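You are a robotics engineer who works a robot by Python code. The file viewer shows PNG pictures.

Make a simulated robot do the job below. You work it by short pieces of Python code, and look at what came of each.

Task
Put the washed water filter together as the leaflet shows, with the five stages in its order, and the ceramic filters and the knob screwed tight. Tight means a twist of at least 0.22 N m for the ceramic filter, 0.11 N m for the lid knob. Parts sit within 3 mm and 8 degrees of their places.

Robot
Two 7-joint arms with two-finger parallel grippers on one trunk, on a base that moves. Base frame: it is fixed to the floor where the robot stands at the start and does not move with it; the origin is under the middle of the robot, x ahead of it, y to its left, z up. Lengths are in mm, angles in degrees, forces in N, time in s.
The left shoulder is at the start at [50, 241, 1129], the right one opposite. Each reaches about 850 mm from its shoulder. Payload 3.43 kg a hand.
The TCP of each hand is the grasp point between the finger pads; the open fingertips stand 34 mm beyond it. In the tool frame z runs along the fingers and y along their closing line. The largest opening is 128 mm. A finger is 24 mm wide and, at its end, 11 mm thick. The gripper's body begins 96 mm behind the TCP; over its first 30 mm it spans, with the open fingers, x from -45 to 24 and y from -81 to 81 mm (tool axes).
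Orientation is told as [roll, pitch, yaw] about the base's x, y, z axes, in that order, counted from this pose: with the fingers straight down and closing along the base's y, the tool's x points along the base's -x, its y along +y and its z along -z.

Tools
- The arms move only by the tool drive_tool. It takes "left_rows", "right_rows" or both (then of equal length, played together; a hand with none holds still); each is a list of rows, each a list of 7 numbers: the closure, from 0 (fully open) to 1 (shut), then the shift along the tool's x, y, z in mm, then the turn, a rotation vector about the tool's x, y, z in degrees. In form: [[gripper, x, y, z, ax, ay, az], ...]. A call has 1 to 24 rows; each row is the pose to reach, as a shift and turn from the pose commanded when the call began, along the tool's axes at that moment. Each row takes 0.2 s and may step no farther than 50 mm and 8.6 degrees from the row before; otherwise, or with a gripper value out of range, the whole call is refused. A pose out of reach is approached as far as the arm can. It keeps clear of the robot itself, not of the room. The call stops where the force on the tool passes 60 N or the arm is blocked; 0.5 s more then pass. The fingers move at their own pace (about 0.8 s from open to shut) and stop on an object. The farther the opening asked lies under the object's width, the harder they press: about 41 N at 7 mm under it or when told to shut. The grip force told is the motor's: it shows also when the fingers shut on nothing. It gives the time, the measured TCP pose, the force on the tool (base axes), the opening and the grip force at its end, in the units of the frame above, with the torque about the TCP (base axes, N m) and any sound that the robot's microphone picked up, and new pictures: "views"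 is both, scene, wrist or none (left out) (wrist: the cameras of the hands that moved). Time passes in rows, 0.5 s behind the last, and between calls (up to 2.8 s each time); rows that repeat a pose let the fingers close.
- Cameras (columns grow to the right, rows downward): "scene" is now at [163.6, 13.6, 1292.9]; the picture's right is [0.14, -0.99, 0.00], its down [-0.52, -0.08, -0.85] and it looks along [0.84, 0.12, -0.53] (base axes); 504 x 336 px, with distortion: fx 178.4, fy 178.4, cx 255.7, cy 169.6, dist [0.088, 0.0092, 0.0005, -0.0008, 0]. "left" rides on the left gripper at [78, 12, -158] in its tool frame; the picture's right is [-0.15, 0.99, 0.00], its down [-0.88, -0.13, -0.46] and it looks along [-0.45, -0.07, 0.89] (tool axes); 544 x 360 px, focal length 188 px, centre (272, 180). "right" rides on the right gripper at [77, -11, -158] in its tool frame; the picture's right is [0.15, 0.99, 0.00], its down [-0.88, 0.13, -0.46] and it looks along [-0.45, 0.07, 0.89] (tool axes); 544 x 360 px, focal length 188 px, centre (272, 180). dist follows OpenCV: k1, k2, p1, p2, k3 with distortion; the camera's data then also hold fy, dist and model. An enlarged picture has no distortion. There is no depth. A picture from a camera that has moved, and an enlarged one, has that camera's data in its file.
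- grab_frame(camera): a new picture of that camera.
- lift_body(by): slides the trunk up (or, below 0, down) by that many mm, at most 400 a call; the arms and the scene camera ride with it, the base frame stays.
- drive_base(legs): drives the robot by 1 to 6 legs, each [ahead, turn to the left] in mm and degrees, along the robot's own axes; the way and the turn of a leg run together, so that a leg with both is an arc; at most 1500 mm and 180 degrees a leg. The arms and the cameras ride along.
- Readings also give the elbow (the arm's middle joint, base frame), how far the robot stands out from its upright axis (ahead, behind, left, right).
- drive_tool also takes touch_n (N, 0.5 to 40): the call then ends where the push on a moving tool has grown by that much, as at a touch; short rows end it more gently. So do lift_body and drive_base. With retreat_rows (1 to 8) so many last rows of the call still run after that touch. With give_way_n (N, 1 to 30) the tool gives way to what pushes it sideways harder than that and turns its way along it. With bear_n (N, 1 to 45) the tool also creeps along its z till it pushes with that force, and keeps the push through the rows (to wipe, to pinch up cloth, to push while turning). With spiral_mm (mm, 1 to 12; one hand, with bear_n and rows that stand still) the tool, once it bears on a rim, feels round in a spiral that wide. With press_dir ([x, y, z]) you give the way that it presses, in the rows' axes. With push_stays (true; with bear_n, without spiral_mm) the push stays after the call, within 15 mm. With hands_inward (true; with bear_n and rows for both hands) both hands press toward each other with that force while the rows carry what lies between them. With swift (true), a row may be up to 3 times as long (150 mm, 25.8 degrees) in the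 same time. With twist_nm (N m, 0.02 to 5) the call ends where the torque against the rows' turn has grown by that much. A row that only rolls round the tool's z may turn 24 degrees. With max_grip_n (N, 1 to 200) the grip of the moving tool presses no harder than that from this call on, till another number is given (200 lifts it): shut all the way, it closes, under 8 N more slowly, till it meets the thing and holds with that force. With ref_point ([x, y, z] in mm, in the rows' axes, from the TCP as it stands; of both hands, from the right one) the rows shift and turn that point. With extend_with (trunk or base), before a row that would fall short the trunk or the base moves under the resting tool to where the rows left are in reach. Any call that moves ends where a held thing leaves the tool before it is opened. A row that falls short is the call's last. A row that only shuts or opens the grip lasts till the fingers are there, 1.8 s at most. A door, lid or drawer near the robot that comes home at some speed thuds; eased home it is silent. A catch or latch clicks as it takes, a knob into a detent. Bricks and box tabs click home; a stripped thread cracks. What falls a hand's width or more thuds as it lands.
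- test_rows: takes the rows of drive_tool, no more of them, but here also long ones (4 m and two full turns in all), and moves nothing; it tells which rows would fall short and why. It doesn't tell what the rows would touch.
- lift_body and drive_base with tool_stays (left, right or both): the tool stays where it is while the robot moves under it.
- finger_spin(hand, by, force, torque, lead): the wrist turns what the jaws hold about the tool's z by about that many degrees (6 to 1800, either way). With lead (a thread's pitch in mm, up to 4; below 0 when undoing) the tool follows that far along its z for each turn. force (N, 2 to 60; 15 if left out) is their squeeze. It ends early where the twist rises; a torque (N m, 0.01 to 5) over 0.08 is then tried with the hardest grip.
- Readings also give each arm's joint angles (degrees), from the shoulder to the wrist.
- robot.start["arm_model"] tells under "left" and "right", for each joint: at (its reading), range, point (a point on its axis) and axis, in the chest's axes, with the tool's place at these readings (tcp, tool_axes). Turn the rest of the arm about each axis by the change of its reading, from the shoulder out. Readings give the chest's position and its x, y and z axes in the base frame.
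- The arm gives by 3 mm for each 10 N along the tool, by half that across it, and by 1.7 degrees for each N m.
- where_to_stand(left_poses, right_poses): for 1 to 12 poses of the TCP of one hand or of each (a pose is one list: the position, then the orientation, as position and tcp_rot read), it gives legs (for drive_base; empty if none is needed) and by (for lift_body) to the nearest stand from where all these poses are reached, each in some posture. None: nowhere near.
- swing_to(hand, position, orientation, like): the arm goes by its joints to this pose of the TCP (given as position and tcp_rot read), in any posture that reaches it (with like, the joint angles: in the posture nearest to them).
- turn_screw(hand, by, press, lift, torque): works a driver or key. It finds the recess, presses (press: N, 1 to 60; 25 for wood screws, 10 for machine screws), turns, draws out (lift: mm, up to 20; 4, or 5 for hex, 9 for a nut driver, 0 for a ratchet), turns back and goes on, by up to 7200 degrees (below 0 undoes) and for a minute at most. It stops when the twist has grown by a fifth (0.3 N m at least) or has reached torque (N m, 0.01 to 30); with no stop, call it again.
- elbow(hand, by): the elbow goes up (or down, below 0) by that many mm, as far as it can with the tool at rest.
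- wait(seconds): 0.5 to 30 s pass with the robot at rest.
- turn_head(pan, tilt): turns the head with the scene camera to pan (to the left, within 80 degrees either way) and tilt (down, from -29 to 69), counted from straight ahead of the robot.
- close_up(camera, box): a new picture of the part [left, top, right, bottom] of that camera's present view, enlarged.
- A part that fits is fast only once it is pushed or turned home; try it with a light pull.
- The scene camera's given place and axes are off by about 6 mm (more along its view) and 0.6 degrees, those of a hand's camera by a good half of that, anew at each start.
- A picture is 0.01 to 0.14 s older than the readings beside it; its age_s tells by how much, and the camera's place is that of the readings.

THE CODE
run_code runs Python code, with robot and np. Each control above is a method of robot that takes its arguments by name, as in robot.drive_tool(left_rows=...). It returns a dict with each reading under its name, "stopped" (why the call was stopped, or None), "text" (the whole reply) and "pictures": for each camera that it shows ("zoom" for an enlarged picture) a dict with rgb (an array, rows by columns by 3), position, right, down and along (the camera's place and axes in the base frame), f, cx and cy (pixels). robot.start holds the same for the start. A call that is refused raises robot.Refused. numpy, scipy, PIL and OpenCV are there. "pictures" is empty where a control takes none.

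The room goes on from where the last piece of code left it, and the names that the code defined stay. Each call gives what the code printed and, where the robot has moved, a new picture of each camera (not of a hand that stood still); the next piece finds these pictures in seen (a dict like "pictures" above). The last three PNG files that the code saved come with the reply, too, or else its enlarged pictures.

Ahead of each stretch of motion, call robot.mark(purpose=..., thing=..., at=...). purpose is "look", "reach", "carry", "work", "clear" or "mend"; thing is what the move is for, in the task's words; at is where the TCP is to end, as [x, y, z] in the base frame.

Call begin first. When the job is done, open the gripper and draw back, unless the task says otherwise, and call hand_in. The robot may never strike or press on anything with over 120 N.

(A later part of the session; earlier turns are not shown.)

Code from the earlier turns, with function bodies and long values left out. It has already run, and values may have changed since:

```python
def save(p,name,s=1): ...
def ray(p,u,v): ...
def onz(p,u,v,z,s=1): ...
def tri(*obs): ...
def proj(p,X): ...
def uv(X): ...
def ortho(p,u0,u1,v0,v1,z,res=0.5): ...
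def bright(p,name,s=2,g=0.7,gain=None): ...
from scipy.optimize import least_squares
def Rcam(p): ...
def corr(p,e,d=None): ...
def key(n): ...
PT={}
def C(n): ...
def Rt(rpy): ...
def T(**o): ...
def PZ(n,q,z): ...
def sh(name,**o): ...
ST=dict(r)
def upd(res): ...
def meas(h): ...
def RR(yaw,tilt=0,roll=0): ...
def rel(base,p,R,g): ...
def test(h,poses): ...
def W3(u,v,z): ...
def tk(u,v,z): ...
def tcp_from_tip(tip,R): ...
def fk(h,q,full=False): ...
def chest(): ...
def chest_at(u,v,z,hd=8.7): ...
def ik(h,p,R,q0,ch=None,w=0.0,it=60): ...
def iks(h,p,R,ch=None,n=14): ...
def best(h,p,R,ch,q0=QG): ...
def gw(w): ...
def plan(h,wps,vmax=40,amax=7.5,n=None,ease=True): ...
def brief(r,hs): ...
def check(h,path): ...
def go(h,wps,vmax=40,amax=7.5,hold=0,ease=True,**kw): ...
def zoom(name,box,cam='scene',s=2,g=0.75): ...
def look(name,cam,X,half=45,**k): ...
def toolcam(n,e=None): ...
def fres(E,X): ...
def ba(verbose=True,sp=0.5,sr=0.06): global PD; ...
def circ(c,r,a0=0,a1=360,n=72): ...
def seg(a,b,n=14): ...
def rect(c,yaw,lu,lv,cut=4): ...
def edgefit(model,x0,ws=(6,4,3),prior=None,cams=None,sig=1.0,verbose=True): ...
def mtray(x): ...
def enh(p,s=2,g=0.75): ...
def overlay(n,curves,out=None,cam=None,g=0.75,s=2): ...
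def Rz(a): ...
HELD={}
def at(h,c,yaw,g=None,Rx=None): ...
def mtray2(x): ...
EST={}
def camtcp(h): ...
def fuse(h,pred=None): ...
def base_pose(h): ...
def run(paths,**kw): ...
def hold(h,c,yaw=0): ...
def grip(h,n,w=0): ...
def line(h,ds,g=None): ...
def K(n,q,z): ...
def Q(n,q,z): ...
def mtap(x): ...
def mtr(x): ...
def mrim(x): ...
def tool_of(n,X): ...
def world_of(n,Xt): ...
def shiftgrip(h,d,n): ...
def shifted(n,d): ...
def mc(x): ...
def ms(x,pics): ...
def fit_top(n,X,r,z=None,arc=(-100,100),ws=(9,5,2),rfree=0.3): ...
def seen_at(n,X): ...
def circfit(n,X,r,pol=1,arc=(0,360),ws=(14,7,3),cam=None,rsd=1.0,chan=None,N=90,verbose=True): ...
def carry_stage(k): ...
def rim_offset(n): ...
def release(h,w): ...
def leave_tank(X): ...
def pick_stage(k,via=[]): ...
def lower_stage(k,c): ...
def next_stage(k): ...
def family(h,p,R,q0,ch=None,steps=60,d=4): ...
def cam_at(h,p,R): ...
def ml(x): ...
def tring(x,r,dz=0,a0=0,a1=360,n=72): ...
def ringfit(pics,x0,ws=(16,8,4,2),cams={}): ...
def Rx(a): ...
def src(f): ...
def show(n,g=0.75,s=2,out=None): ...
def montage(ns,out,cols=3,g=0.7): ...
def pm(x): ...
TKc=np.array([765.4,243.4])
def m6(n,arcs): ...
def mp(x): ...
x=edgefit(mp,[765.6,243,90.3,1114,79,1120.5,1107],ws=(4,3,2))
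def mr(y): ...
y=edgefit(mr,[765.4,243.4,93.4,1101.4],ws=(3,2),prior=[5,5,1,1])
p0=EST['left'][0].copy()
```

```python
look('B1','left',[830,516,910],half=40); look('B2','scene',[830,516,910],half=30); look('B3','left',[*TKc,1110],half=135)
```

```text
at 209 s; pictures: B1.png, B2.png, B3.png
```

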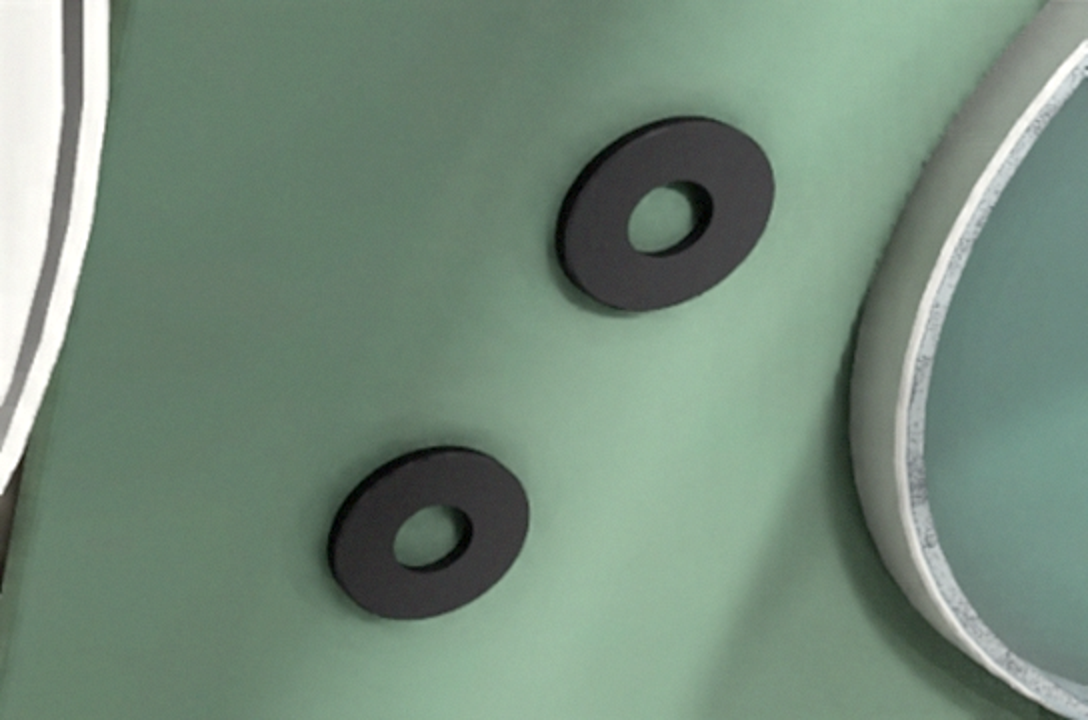

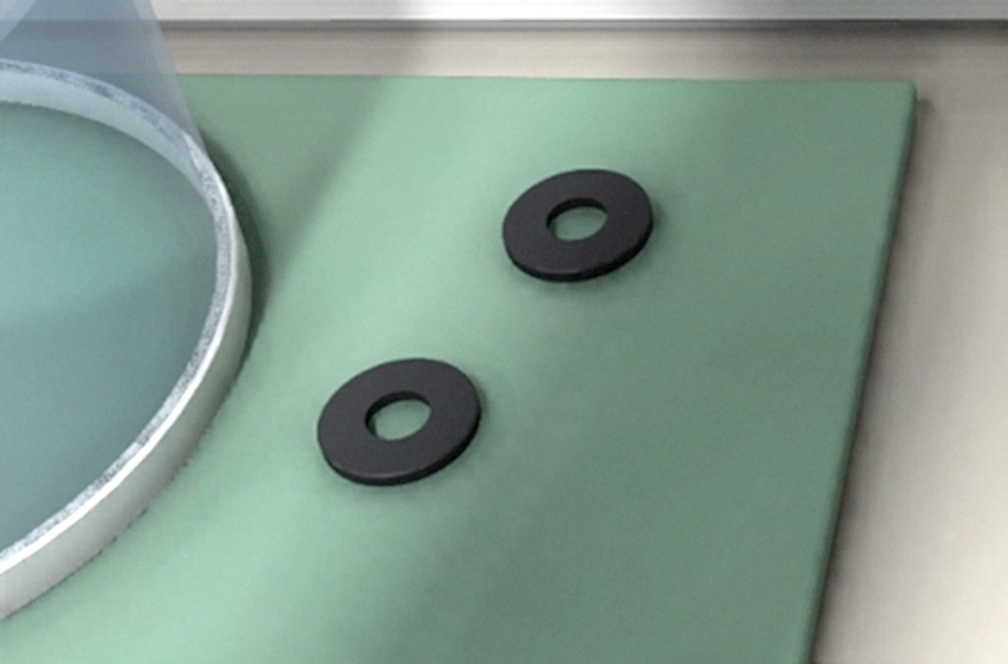

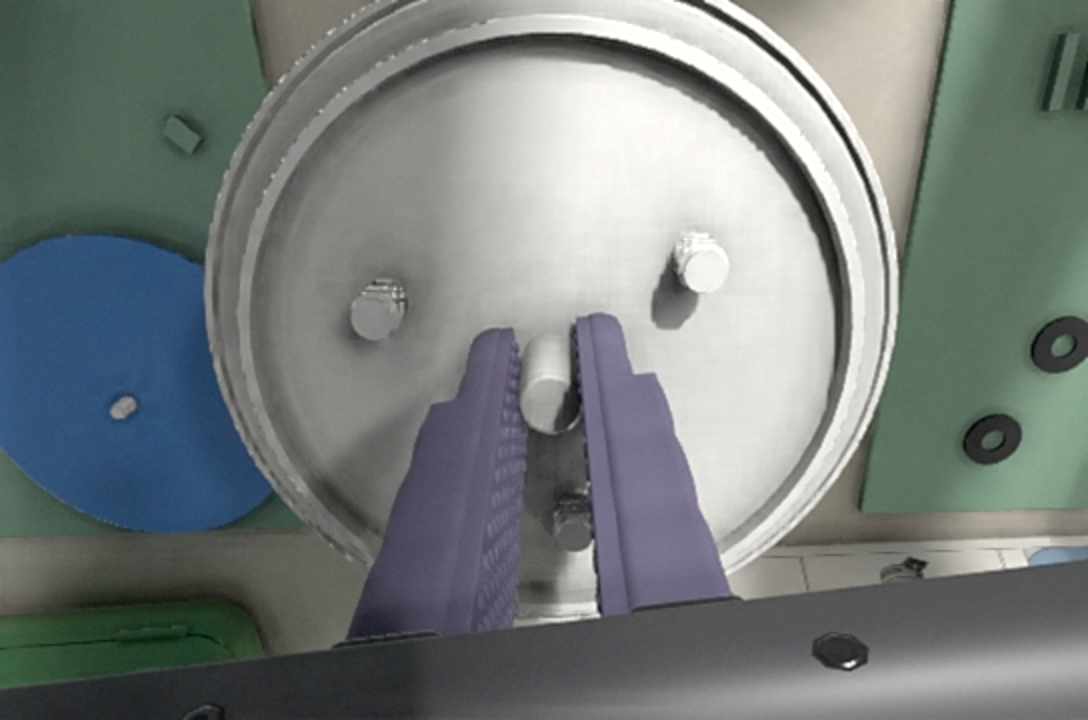

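```python
w2=sh('w2',B1=(671,217),B2=(398,416)); w1=sh('w1',B1=(432,537),B2=(577,220))
sL=sh('stud left',A6=(368,346),A7=(751,293),B3=(704,270))
sR=sh('stud right',A6=(716,323),A7=(456,295),B3=(375,316))
sB=sh('stud back',A7=(527,518),B3=(574,535))
S=np.array([sB,sL,sR]); c=S.mean(0); print(c,[ (round(np.hypot(*(s-c)[:2]),1), round(np.degrees(np.arctan2(*(s-c)[1::-1])),1)) for s in S])
for n,X in (('B1',w2),('B2',w2),('B1',w1),('B2',w1)):
    circfit(n,X,6.4,pol=-1,arc=(0,360),ws=(6,3),rsd=3); circfit(n,X,15.5,pol=1,arc=(-60,120),ws=(6,3),rsd=3)
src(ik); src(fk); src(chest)
```

```text
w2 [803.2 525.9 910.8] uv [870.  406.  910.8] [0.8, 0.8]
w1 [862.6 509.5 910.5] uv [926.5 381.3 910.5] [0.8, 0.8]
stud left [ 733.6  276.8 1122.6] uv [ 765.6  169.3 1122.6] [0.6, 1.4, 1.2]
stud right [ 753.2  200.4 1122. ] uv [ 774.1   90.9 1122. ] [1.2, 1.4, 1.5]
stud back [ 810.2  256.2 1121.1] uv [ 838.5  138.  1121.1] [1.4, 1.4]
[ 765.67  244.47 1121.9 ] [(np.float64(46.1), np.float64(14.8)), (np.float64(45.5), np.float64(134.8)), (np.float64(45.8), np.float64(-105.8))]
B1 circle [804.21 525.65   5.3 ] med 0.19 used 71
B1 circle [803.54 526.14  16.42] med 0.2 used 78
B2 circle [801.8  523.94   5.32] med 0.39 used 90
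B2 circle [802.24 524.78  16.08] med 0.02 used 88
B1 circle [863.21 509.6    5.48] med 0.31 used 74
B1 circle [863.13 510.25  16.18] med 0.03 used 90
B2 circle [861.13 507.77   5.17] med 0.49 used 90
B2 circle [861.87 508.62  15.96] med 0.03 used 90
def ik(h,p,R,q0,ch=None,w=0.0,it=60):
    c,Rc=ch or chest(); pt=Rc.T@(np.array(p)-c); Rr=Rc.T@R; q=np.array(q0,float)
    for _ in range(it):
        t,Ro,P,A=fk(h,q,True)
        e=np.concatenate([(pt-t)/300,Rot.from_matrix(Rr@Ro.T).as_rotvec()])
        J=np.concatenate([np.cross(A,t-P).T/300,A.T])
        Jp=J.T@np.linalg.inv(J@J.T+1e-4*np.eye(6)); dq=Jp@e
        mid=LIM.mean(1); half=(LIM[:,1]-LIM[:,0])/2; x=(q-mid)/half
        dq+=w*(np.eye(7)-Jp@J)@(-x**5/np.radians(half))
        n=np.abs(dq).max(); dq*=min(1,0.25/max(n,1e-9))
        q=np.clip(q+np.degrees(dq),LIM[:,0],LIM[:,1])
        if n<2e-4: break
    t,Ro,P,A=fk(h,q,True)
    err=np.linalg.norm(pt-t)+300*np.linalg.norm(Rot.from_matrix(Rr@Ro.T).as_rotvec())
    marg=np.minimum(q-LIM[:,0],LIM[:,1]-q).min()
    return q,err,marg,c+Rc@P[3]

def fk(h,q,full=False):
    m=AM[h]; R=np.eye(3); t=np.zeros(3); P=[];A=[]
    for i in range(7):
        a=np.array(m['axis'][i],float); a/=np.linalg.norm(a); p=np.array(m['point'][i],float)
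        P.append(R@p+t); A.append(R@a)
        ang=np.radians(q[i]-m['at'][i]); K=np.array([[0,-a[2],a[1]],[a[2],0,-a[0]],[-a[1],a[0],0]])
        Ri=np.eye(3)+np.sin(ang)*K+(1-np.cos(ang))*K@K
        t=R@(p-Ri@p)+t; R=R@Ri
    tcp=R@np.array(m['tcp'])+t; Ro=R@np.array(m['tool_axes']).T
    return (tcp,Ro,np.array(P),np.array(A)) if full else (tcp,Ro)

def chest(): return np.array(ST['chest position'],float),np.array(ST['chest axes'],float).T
at 209 s; pictures: none, as the robot has not moved
```

```python
PT['w2']=np.array([803.0,525.5,911]); PT['w1']=np.array([862.5,509.4,911])
STUD={'B':np.array([810.3,256.0,1121.9]),'L':np.array([733.3,277.1,1121.9]),'R':np.array([753.2,200.2,1121.9])}
p0,R0=EST['left']; YW=62; RW=Rt([0,0,YW])
w=[(p0+[0,0,22],R0,gw(34)),(p0+[0,10,48],Rt([0,0,18]),gw(40)),(np.array([785,400,1165.]),Rt([0,0,45]),gw(44)),(np.array([800,515,1070.]),RW,gw(44)),(np.array([803,525.5,968.]),RW,gw(44))]
pl=plan('left',w,vmax=38); print(len(pl)); ok=check('left',pl)
if ok:
    robot.mark(purpose='clear',thing='plate with the three studs',at=(p0+[0,10,48]).tolist())
    release('left',30)
    pl=plan('left',w,vmax=38)
    robot.mark(purpose='reach',thing='washer',at=[803,525.5,942])
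    r=run({'left':pl})
    look('B4','left',PT['w2'],half=55); look('B5','scene',[*TKc,1105],half=52)
```

```text
16
every row is in reach
left pos [801.5, 525.6, 968.8] uv [868.3 405.9 968.8] rot [0.3, 0.3, 61.6] F [0.3, 0.7, -0.2] T [0.0, -0.03, 0.01] w 44.1 gf 0.1 q [ 106.   26. -121.   72.  -68.   73.  -89.]
t 213.6 stopped: None ["left joints allow a turn about the tool's z of: [80.0, -270.0]", 'stops so far: 1']
left est [801.7 525.6 968.9] uv [868.5 405.9 968.9] read-est [-0.2  0.  -0.1] cam-est [-1.5  0.1  1.2]
at 214 s; pictures: scene, left, B4.png, B5.png
```

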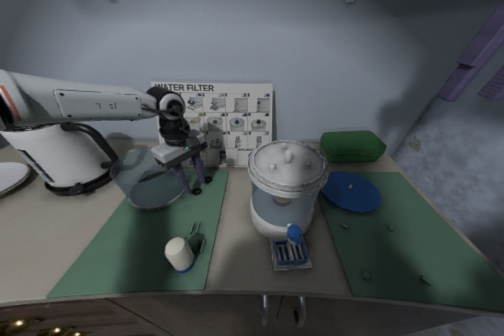

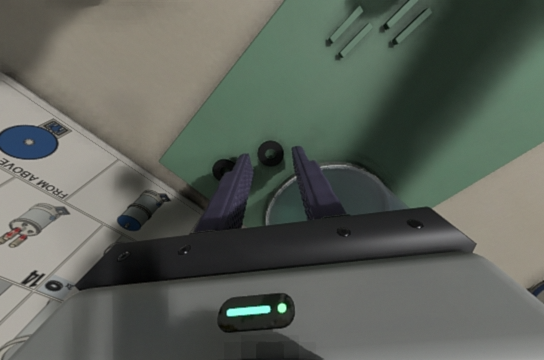

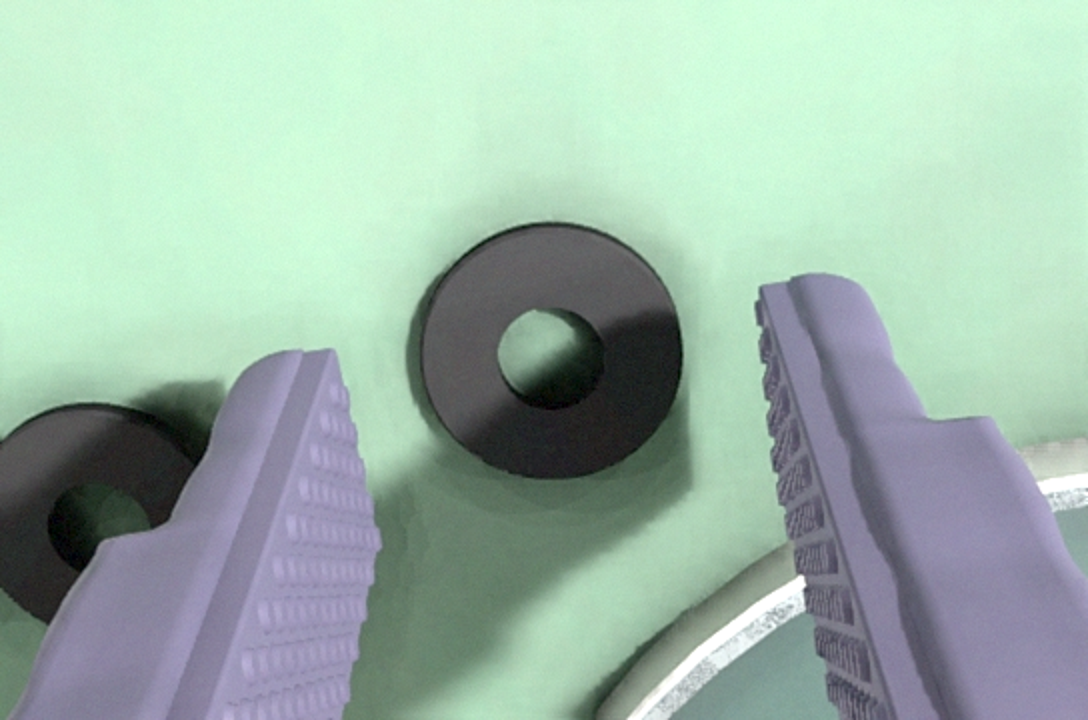

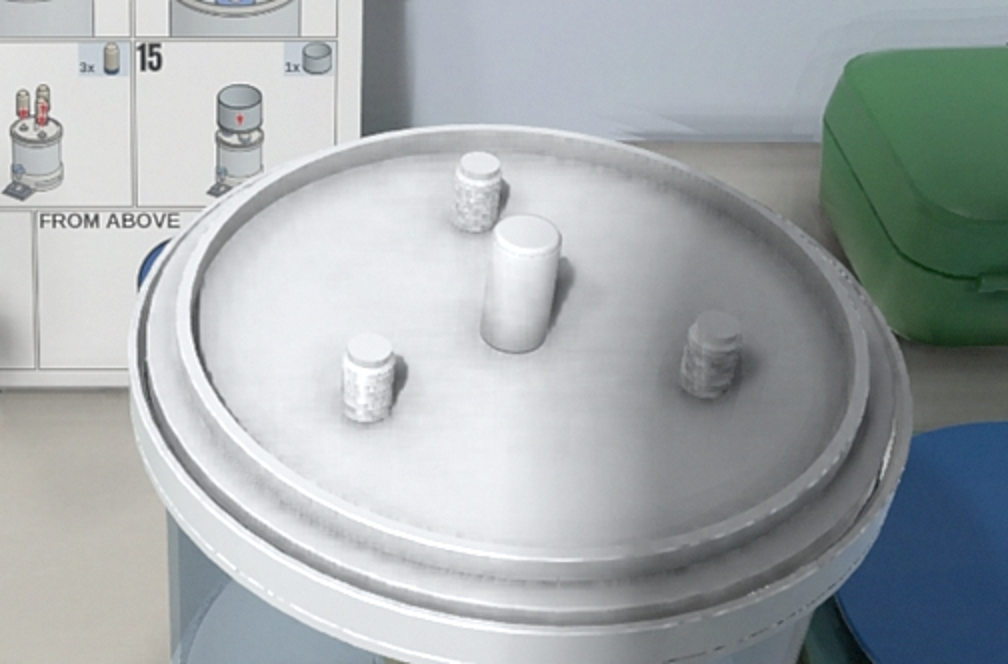

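```python
Xw,rw=circfit('B4',[802.5,525.5,911],16,pol=1,arc=(0,360),ws=(10,4,2),rsd=3); Xs=seen_at('B4',Xw); print(Xs,tool_of('B4',Xw))
p0=EST['left'][0].copy(); d=np.array([Xs[0]-p0[0],Xs[1]-p0[1],0])
path=[(np.array([Xs[0],Xs[1],z]),RW,gw(42)) for z in (963.5,958.5,953.5,949,946,944.5,943.5,942.5,941.5,940.5,939.5)]
r=run({'left':path},touch_n=2)
look('B6','left',PT['w2'],half=55)
```

```text
B4 circle [801.88 525.74  16.42] med 0.26 used 79
[803.45 525.66 909.79] [-1.03 -1.63 59.09]
left off by [-2.3 -1.4  2. ]
left pos [801.2, 524.3, 941.5] uv [867.8 404.7 941.5] rot [0.0, 0.2, 62.1] F [-0.5, -1.0, 1.0] T [-0.01, 0.01, 0.0] w 42.2 gf 0.1 q [ 104.   26. -123.   72.  -68.   69.  -88.]
t 216.6 stopped: stopped in row 11 (left hand): the force on the tool changed by as much as was asked; the commanded pose now lies on the row's line, as far along as the tool got ["left joints allow a turn about the tool's z of: [80.0, -270.0]", 'stops so far: 1', "stopped in row 11 (left hand): the force on the tool changed by as much as was asked; the commanded pose now lies on the row's line, as far along as the tool got"]
left est [801.4 524.2 942. ] uv [868.  404.6 942. ] read-est [-0.2  0.1 -0.5] cam-est [ 0.2 -0.1  0.4]
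at 217 s; pictures: scene, left, B6.png
```

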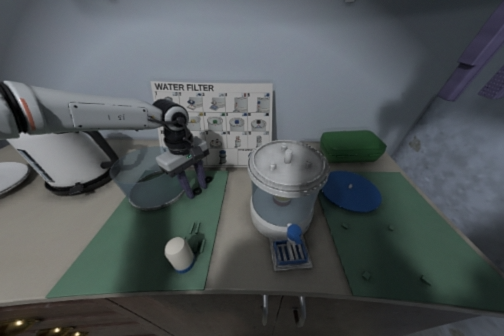

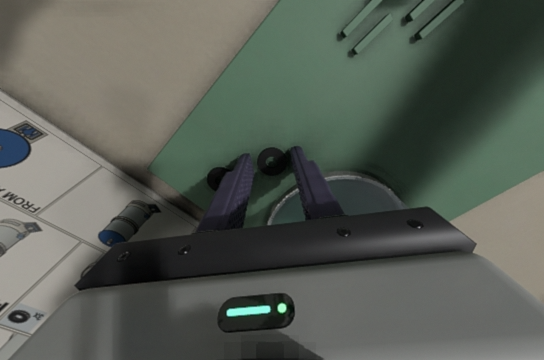

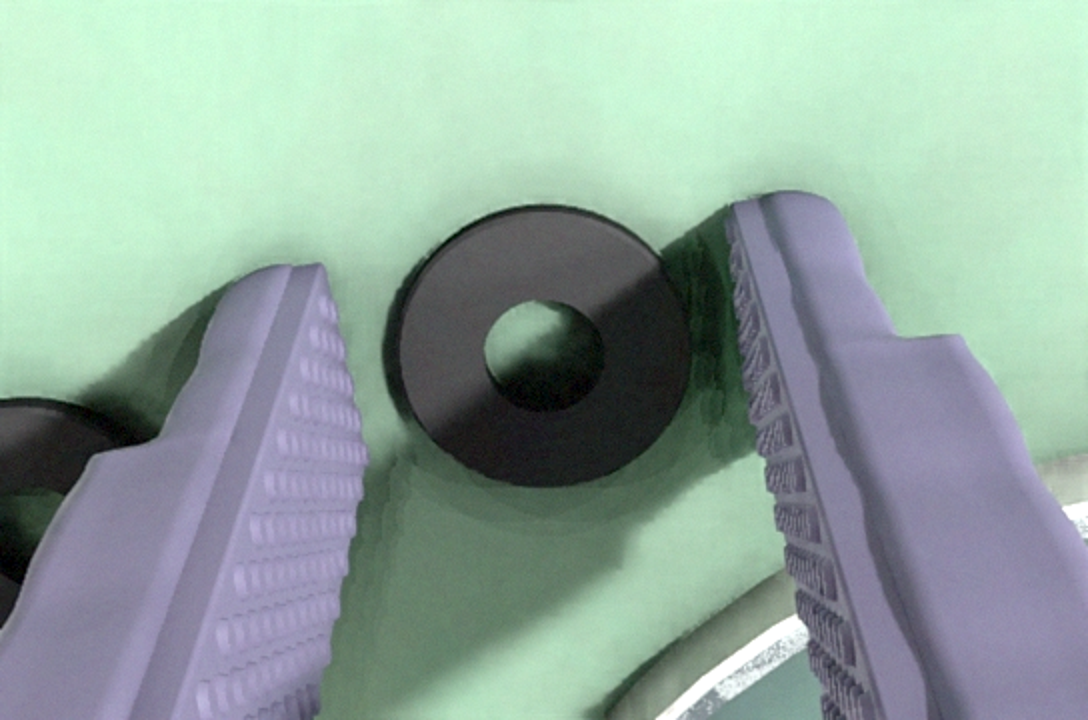

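```python
def washer_tool(n,zt=31.4,x0=(0,0),r=16.0):
    """washer's top face in tool coordinates, at tool depth zt"""
    Xw=world_of(n,np.array([x0[0],x0[1],zt])); Xw,rw=circfit(n,Xw,r,pol=1,arc=(0,360),ws=(12,5,2),rsd=3); return tool_of(n,Xw),rw
t,rw=washer_tool('B6'); print(t,rw)
r=grip('left',20)
look('B7','left',PT['w2'],half=45)
t,rw=washer_tool('B7'); print(t,rw)
```

```text
B6 circle [801.92 524.93  16.38] med 0.24 used 65
[-0.77  0.08 31.4 ] 16.382839878472446
left pos [801.1, 524.5, 941.5] uv [867.7 404.9 941.5] rot [0.0, 0.2, 62.1] F [0.5, -0.9, 0.0] T [0.02, 0.02, 0.0] w 31.1 gf 16.0 q [ 104.   26. -123.   72.  -68.   69.  -88.]
t 217.5 stopped: None ["left joints allow a turn about the tool's z of: [80.0, -270.0]", 'stops so far: 1']
B7 circle [801.97 525.12  16.47] med 0.21 used 57
[-0.87  0.03 31.4 ] 16.470721272818036
at 218 s; pictures: scene, left, B7.png
```

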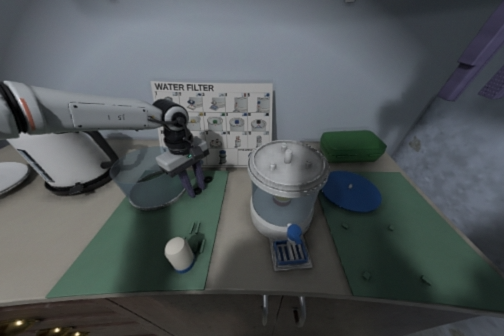

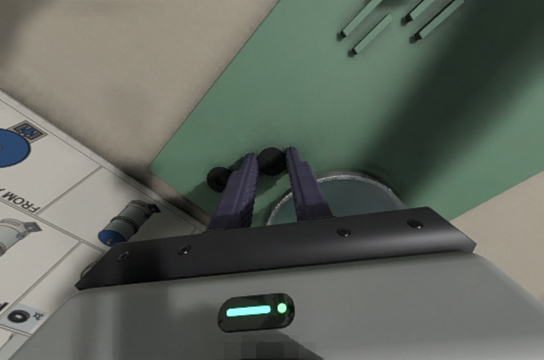

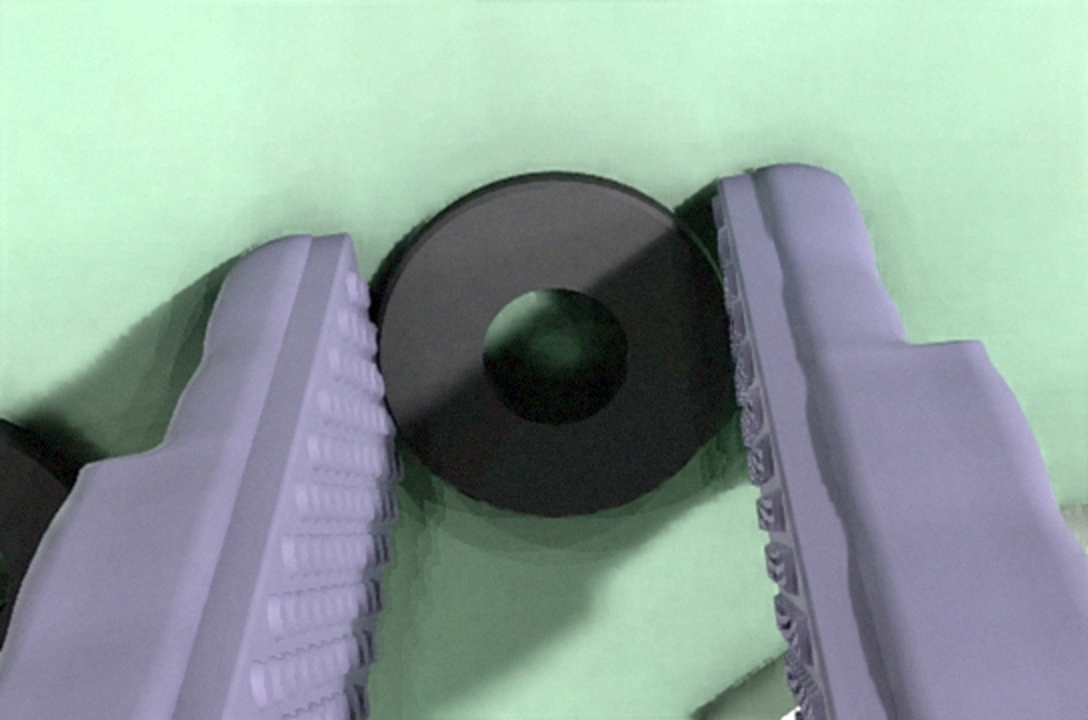

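```python
HELD['left']=(np.array([-0.8,0,34.4]),RW.T@Rz(0))
p0=EST['left'][0].copy(); sB=STUD['B']
w=[(p0+[0,0,12],RW,None),(p0+[2,-8,130],RW,None),at('left',[807,400,1142],0),at('left',[810,275,1142],0),at('left',[sB[0],sB[1],1126],0)]
pl=plan('left',w,vmax=34); print(len(pl))
if check('left',pl):
    robot.mark(purpose='carry',thing='washer',at=(w[-1][0]-[0,0,22]).tolist())
    r=run({'left':pl})
    look('B8','left',[sB[0],sB[1],1126],half=45); look('B9','scene',[sB[0],sB[1],1122],half=22); look('B10','right',[sB[0],sB[1],1122],half=35)
```

```text
17
every row is in reach
left pos [811.2, 258.5, 1164.3] uv [ 839.8  140.2 1164.3] rot [0.6, 0.0, 62.0] F [-0.3, 0.0, 0.9] T [-0.02, -0.02, 0.01] w 30.8 gf 17.7 q [111. -17. -92.  30. -73. 104. -79.]
t 221.9 stopped: None ["left hand out of reach, approached as far as the arm can: row 17 (row 17: the arm would meet the robot's body; short by 5.0 mm and 0.0 degrees)", "left joints allow a turn about the tool's z of: [90.0, 0.0]", 'stops so far: 1']
left est [ 811.   258.7 1164.8] uv [ 839.6  140.4 1164.8] read-est [ 0.2 -0.2 -0.5] cam-est [-0.2  0.2  0.4]
at 222 s; pictures: scene, left, B8.png, B9.png, B10.png
```

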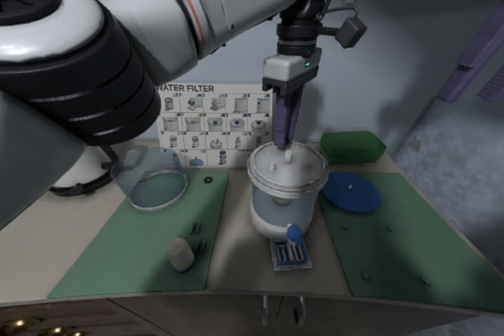

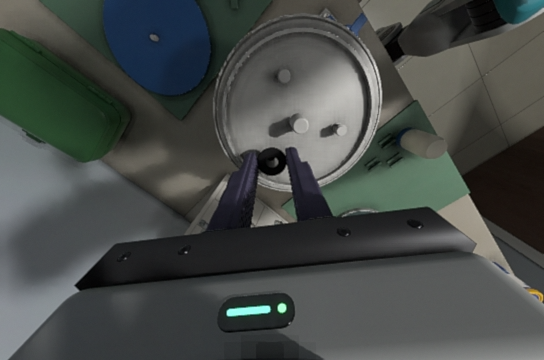

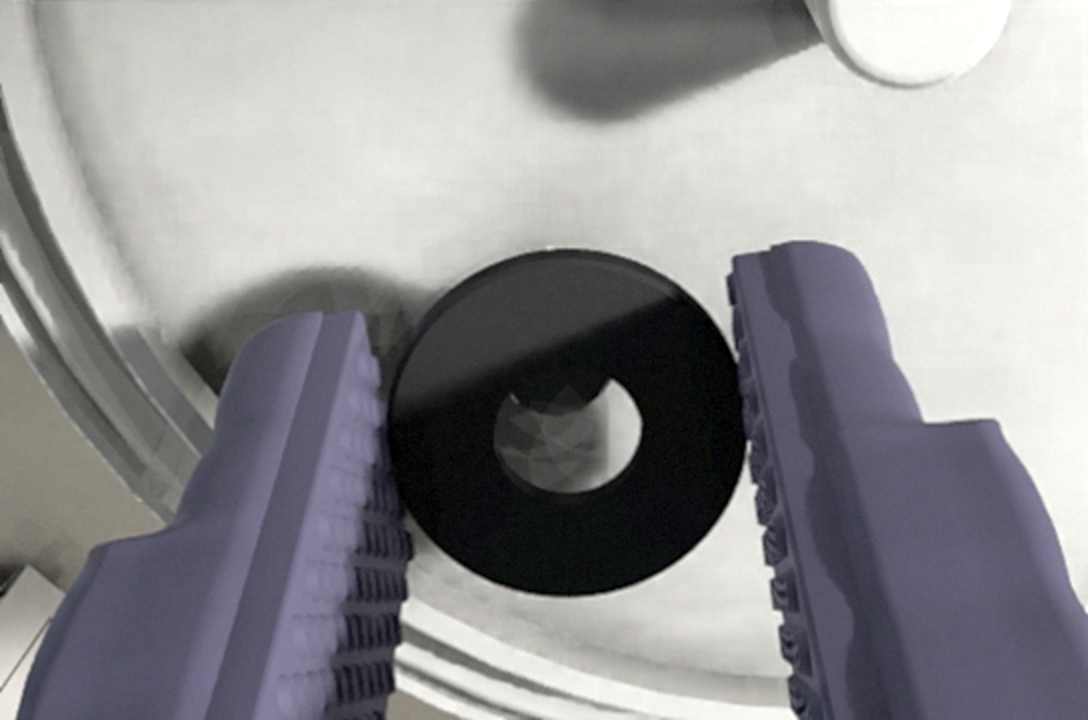

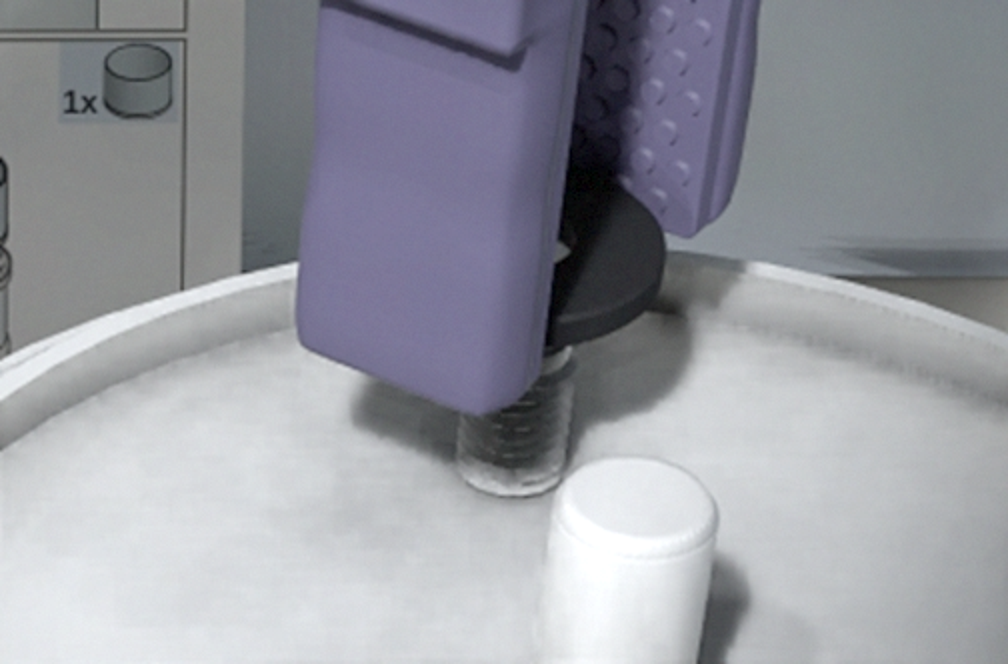

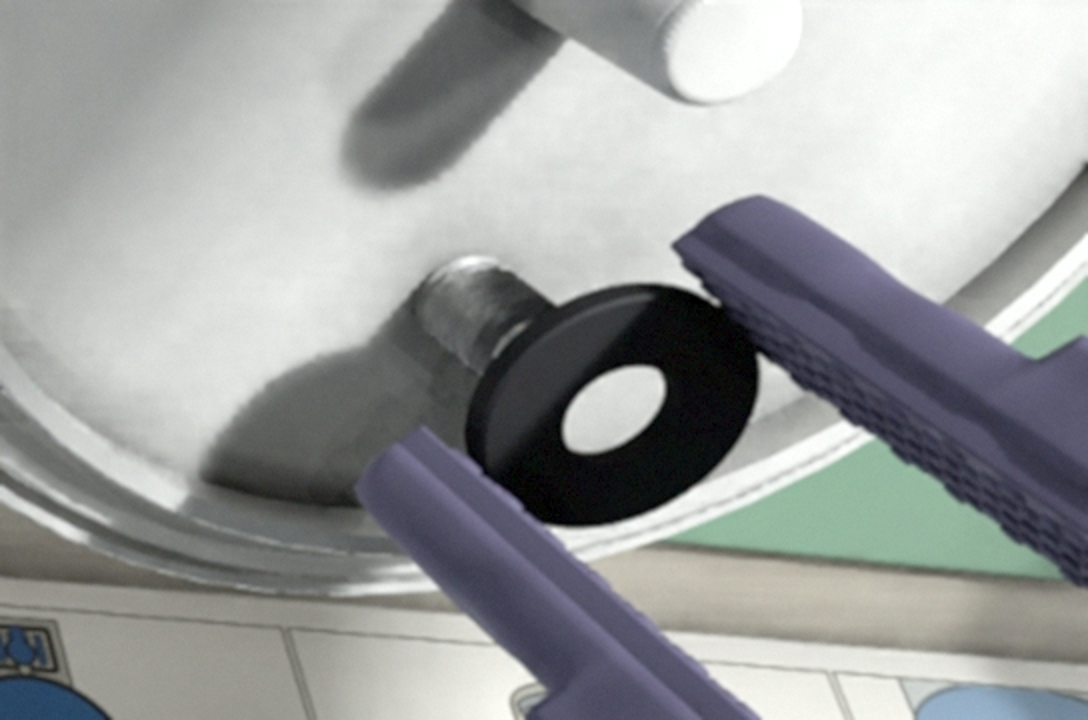

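```python
zoom('B11',[240,55,370,185-44],'left')
print(ST['left_elbow'],ST['chest position'])
```

```text
[577.4, 422.8, 1322.2] [276.1, 240.8, 1220.4]
at 222 s; pictures: B11.png
```

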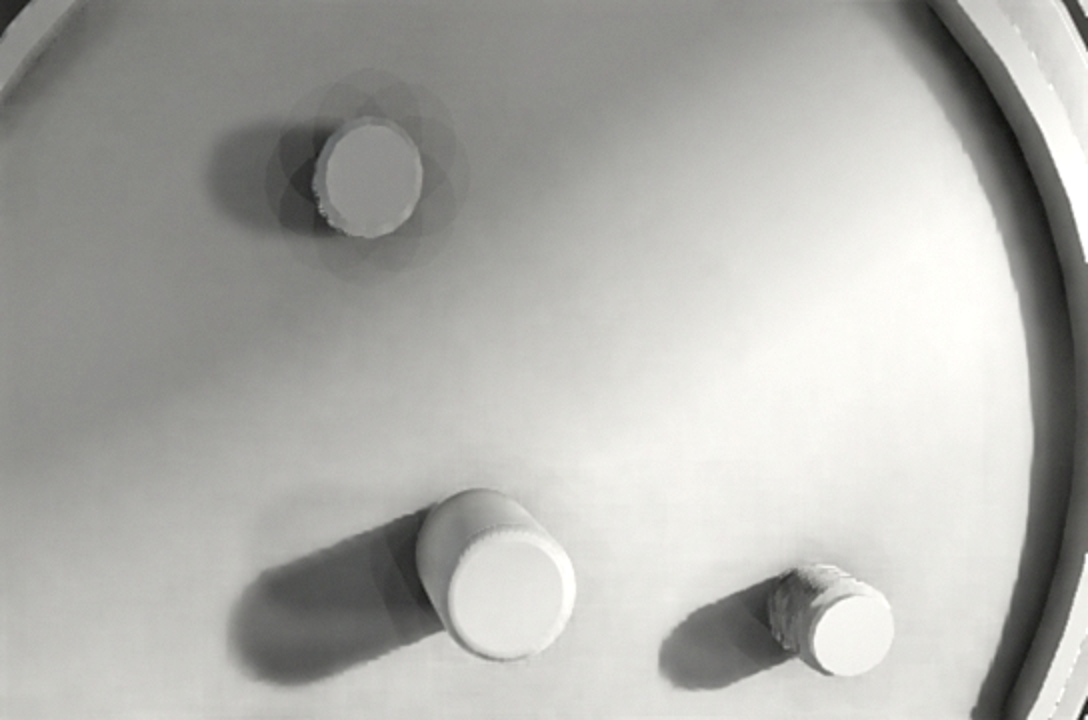

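```python
def pat(x):
    cx,cy,z,yaw=x
    return {k:np.array([cx+46*np.cos(np.radians(yaw+a)),cy+46*np.sin(np.radians(yaw+a)),z]) for k,a in (('B',0),('L',120),('R',240))}|{'P':np.array([cx,cy,z+12.1])}
def fitpat(obs,x0=(765.6,244.4,1121.9,14.7)):
    s=least_squares(lambda x:np.concatenate([proj(C(n),pat(x)[k])[0]*2-np.array(q) for n,k,q in obs]),x0); print('pattern',s.x.round(2),s.fun.round(1)); return pat(s.x)
P=fitpat([('B11','R',(374,178)),('B11','L',(853,634)),('B11','P',(511,594))])
print('B in tool',tool_of('B11',P['B']))
t,rw=washer_tool('B8'); print('washer in tool',t,rw)
Bt=tool_of('B11',P['B'])
overlay('B8',[circ(world_of('B8',Bt),5.2),circ(world_of('B8',t),6.5),circ(world_of('B8',t),16.3)],'o1.png')
```

```text
pattern [ 765.56  246.3  1122.15   14.3 ] [ 0.4 -0.1  0.1 -0.4 -0.5  0.5]
B in tool [ 1.54 -0.31 43.09]
B8 circle [811.12 259.86  16.39] med 0.33 used 66
washer in tool [-0.89 -0.07 31.4 ] 16.39056160460972
at 222 s; pictures: o1.png
```

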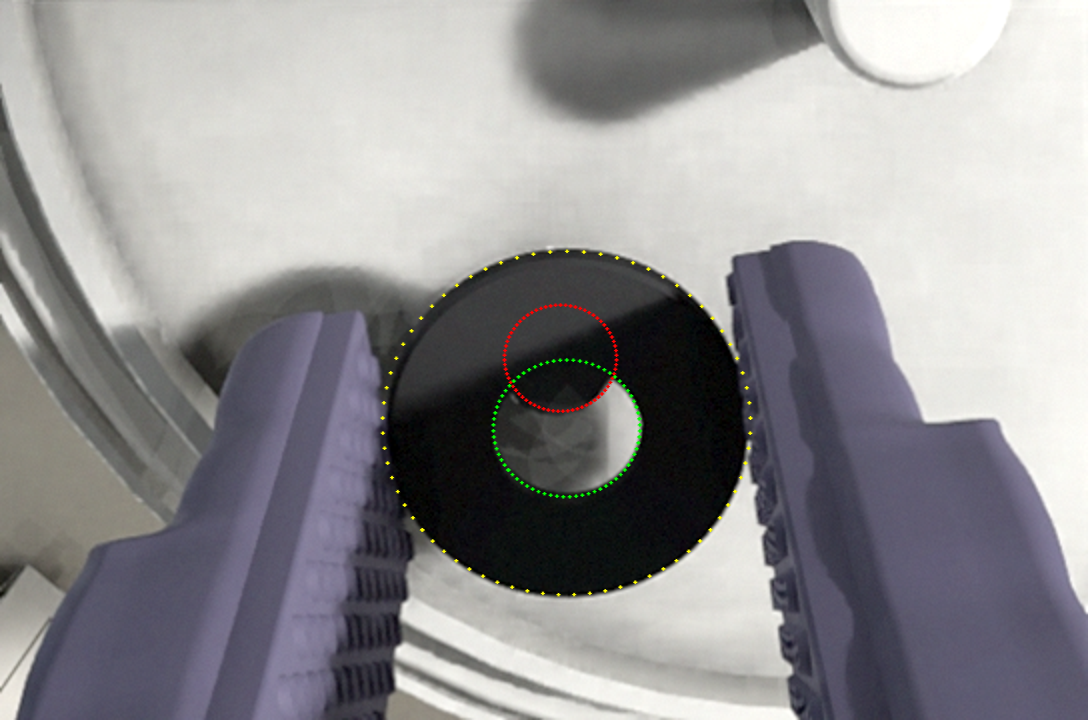

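```python
p0,R0=EST['left']
Bw=p0+R0@np.array([1.3,-0.6,43.1]); print(Bw)
HELD['left']=(np.array([-0.85,-0.05,34.4]),RW.T@Rz(0))
pl=plan('left',[at('left',[Bw[0],Bw[1],Bw[2]+2.5],-20)],vmax=10,amax=6)
if check('left',pl):
    r=run({'left':pl})
    look('B8','left',[Bw[0],Bw[1],1126],half=45); zoom('B11',[215,45,365,144],'left')
```

```text
[ 810.6   257.54 1121.73]
every row is in reach
left pos [808.5, 257.0, 1157.4] uv [ 836.9  139.1 1157.4] rot [-0.3, -0.1, 41.9] F [-0.5, -0.9, 0.0] T [0.02, 0.03, 0.03] w 30.8 gf 17.5 q [110. -14. -91.  35. -74. 102. -97.]
t 223.2 stopped: None ["left joints allow a turn about the tool's z of: [70.0, -270.0]", 'stops so far: 1']
left est [ 809.8  257.2 1158.2] uv [ 838.2  139.  1158.2] read-est [-1.3 -0.2 -0.8] cam-est [0.9 0.4 0.1]
at 223 s; pictures: scene, left, B8.png, B11.png
```

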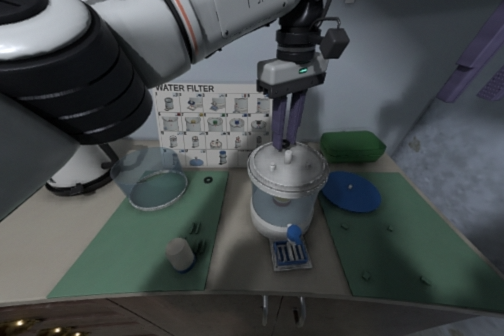

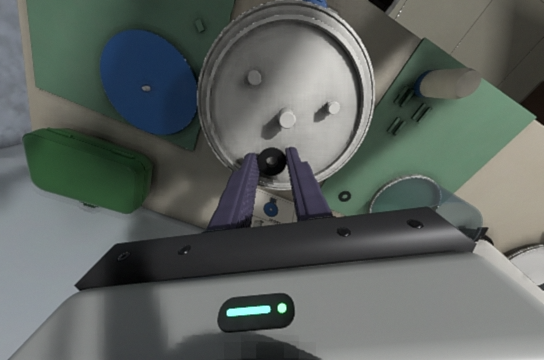

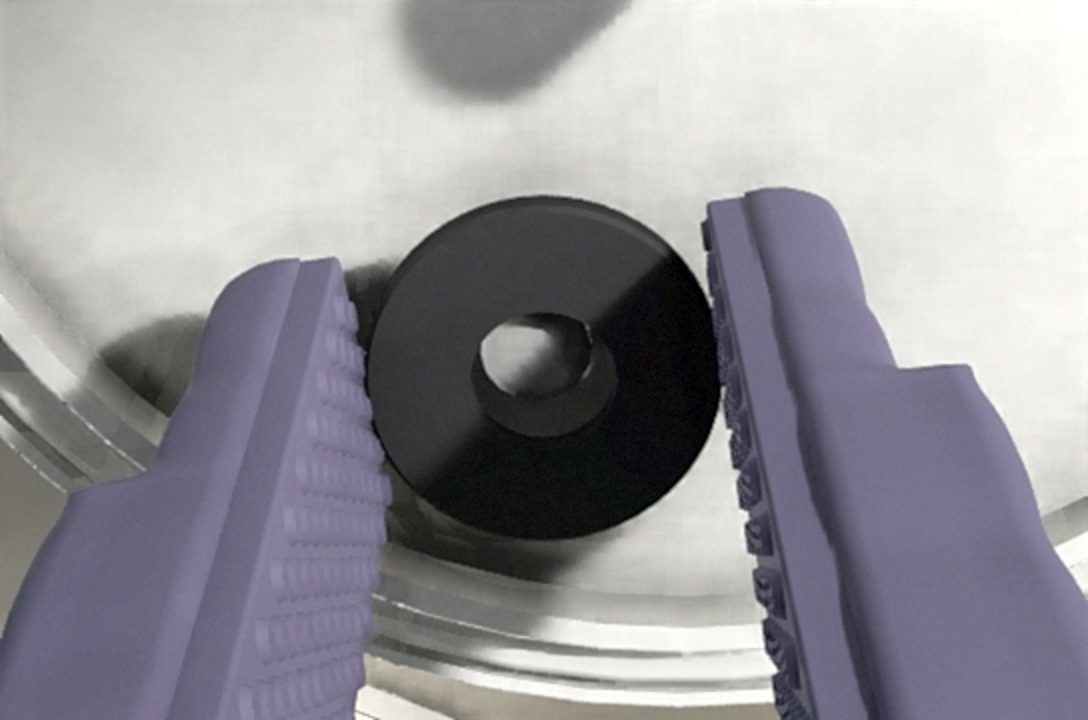

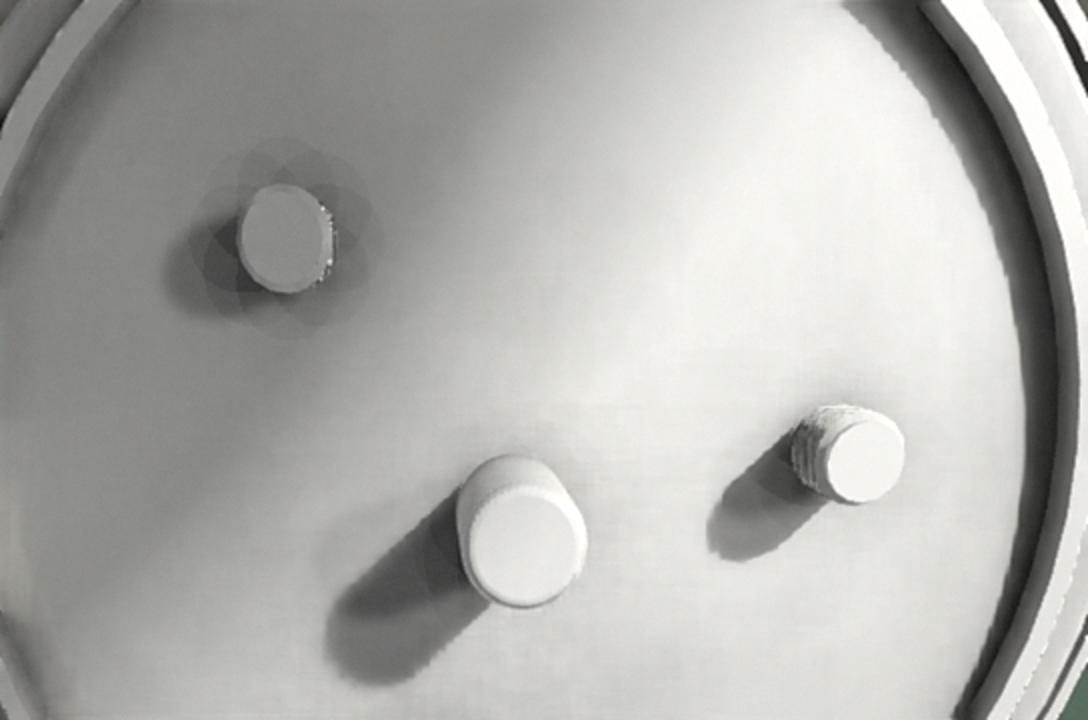

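```python
P=fitpat([('B11','R',(281,236)),('B11','L',(866,461)),('B11','P',(526,545))])
Bt=tool_of('B11',P['B']); print('B in tool',Bt)
Bd=tool_of('B8',PZ('B8',(535,347),P['B'][2])); print('direct',Bd)
t,rw=washer_tool('B8'); print('washer in tool',t,rw)
d=(Bt+Bd)/2-t; d[2]=0; print(d)
p0,R0=EST['left']; dw=R0@d; dw[2]=0
if np.linalg.norm(dw)<1.5:
    r=run({'left':line('left',[dw+[0,0,-z] for z in (1,2.5,4,6,9,12,15,17,18.5,20,21.5,23)])},touch_n=2.5)
    print(EST['left'][0]-p0)
    look('B8','left',[Bw[0],Bw[1],1108],half=45); look('B10','right',[sB[0],sB[1],1112],half=35)
```

```text
pattern [ 766.1   245.34 1124.01   14.28] [ 0.9 -0.4  0.1 -1.  -1.1  1.3]
B in tool [ 0.9  -0.41 34.24]
direct [ 0.77 -0.51 34.24]
B8 circle [811.77 258.03  16.44] med 0.36 used 64
washer in tool [-0.84 -0.16 31.41] 16.43569425000545
[ 1.67 -0.3   0.  ]
at 223 s; pictures: none, as the robot has not moved
```

```python
p0,R0=EST['left']; p0=p0.copy(); dw=R0@np.array([0.9,-0.3,0]); dw[2]=0
r=run({'left':line('left',[dw+[0,0,-z] for z in (1,2.5,4,6,9,12,15,17,18.5,20,21.5,23)])},touch_n=2.5)
print(EST['left'][0]-p0)
look('B8','left',[Bw[0],Bw[1],1108],half=45); look('B10','right',[sB[0],sB[1],1112],half=35)
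```

```text
left off by [-1.2 -0.4  3.9]
left pos [808.2, 256.0, 1139.1] uv [ 836.5  138.1 1139.1] rot [-0.3, -0.2, 41.9] F [0.0, 0.7, -0.8] T [-0.01, 0.01, -0.01] w 30.8 gf 16.8 q [108. -13. -92.  39. -74. 100. -94.]
t 226.0 stopped: stopped in row 11 (left hand): the force on the tool changed by as much as was asked; the commanded pose now lies on the row's line, as far along as the tool got ["left joints allow a turn about the tool's z of: [70.0, -270.0]", 'stops so far: 1', "stopped in row 11 (left hand): the force on the tool changed by as much as was asked; the commanded pose now lies on the row's line, as far along as the tool got"]
left est [ 808.9  256.3 1139.2] uv [ 837.2  138.3 1139.2] read-est [-0.7 -0.3 -0.1] cam-est [0.5 0.2 0.1]
[ -0.98  -0.88 -19.01]
at 226 s; pictures: scene, left, B8.png, B10.png
```

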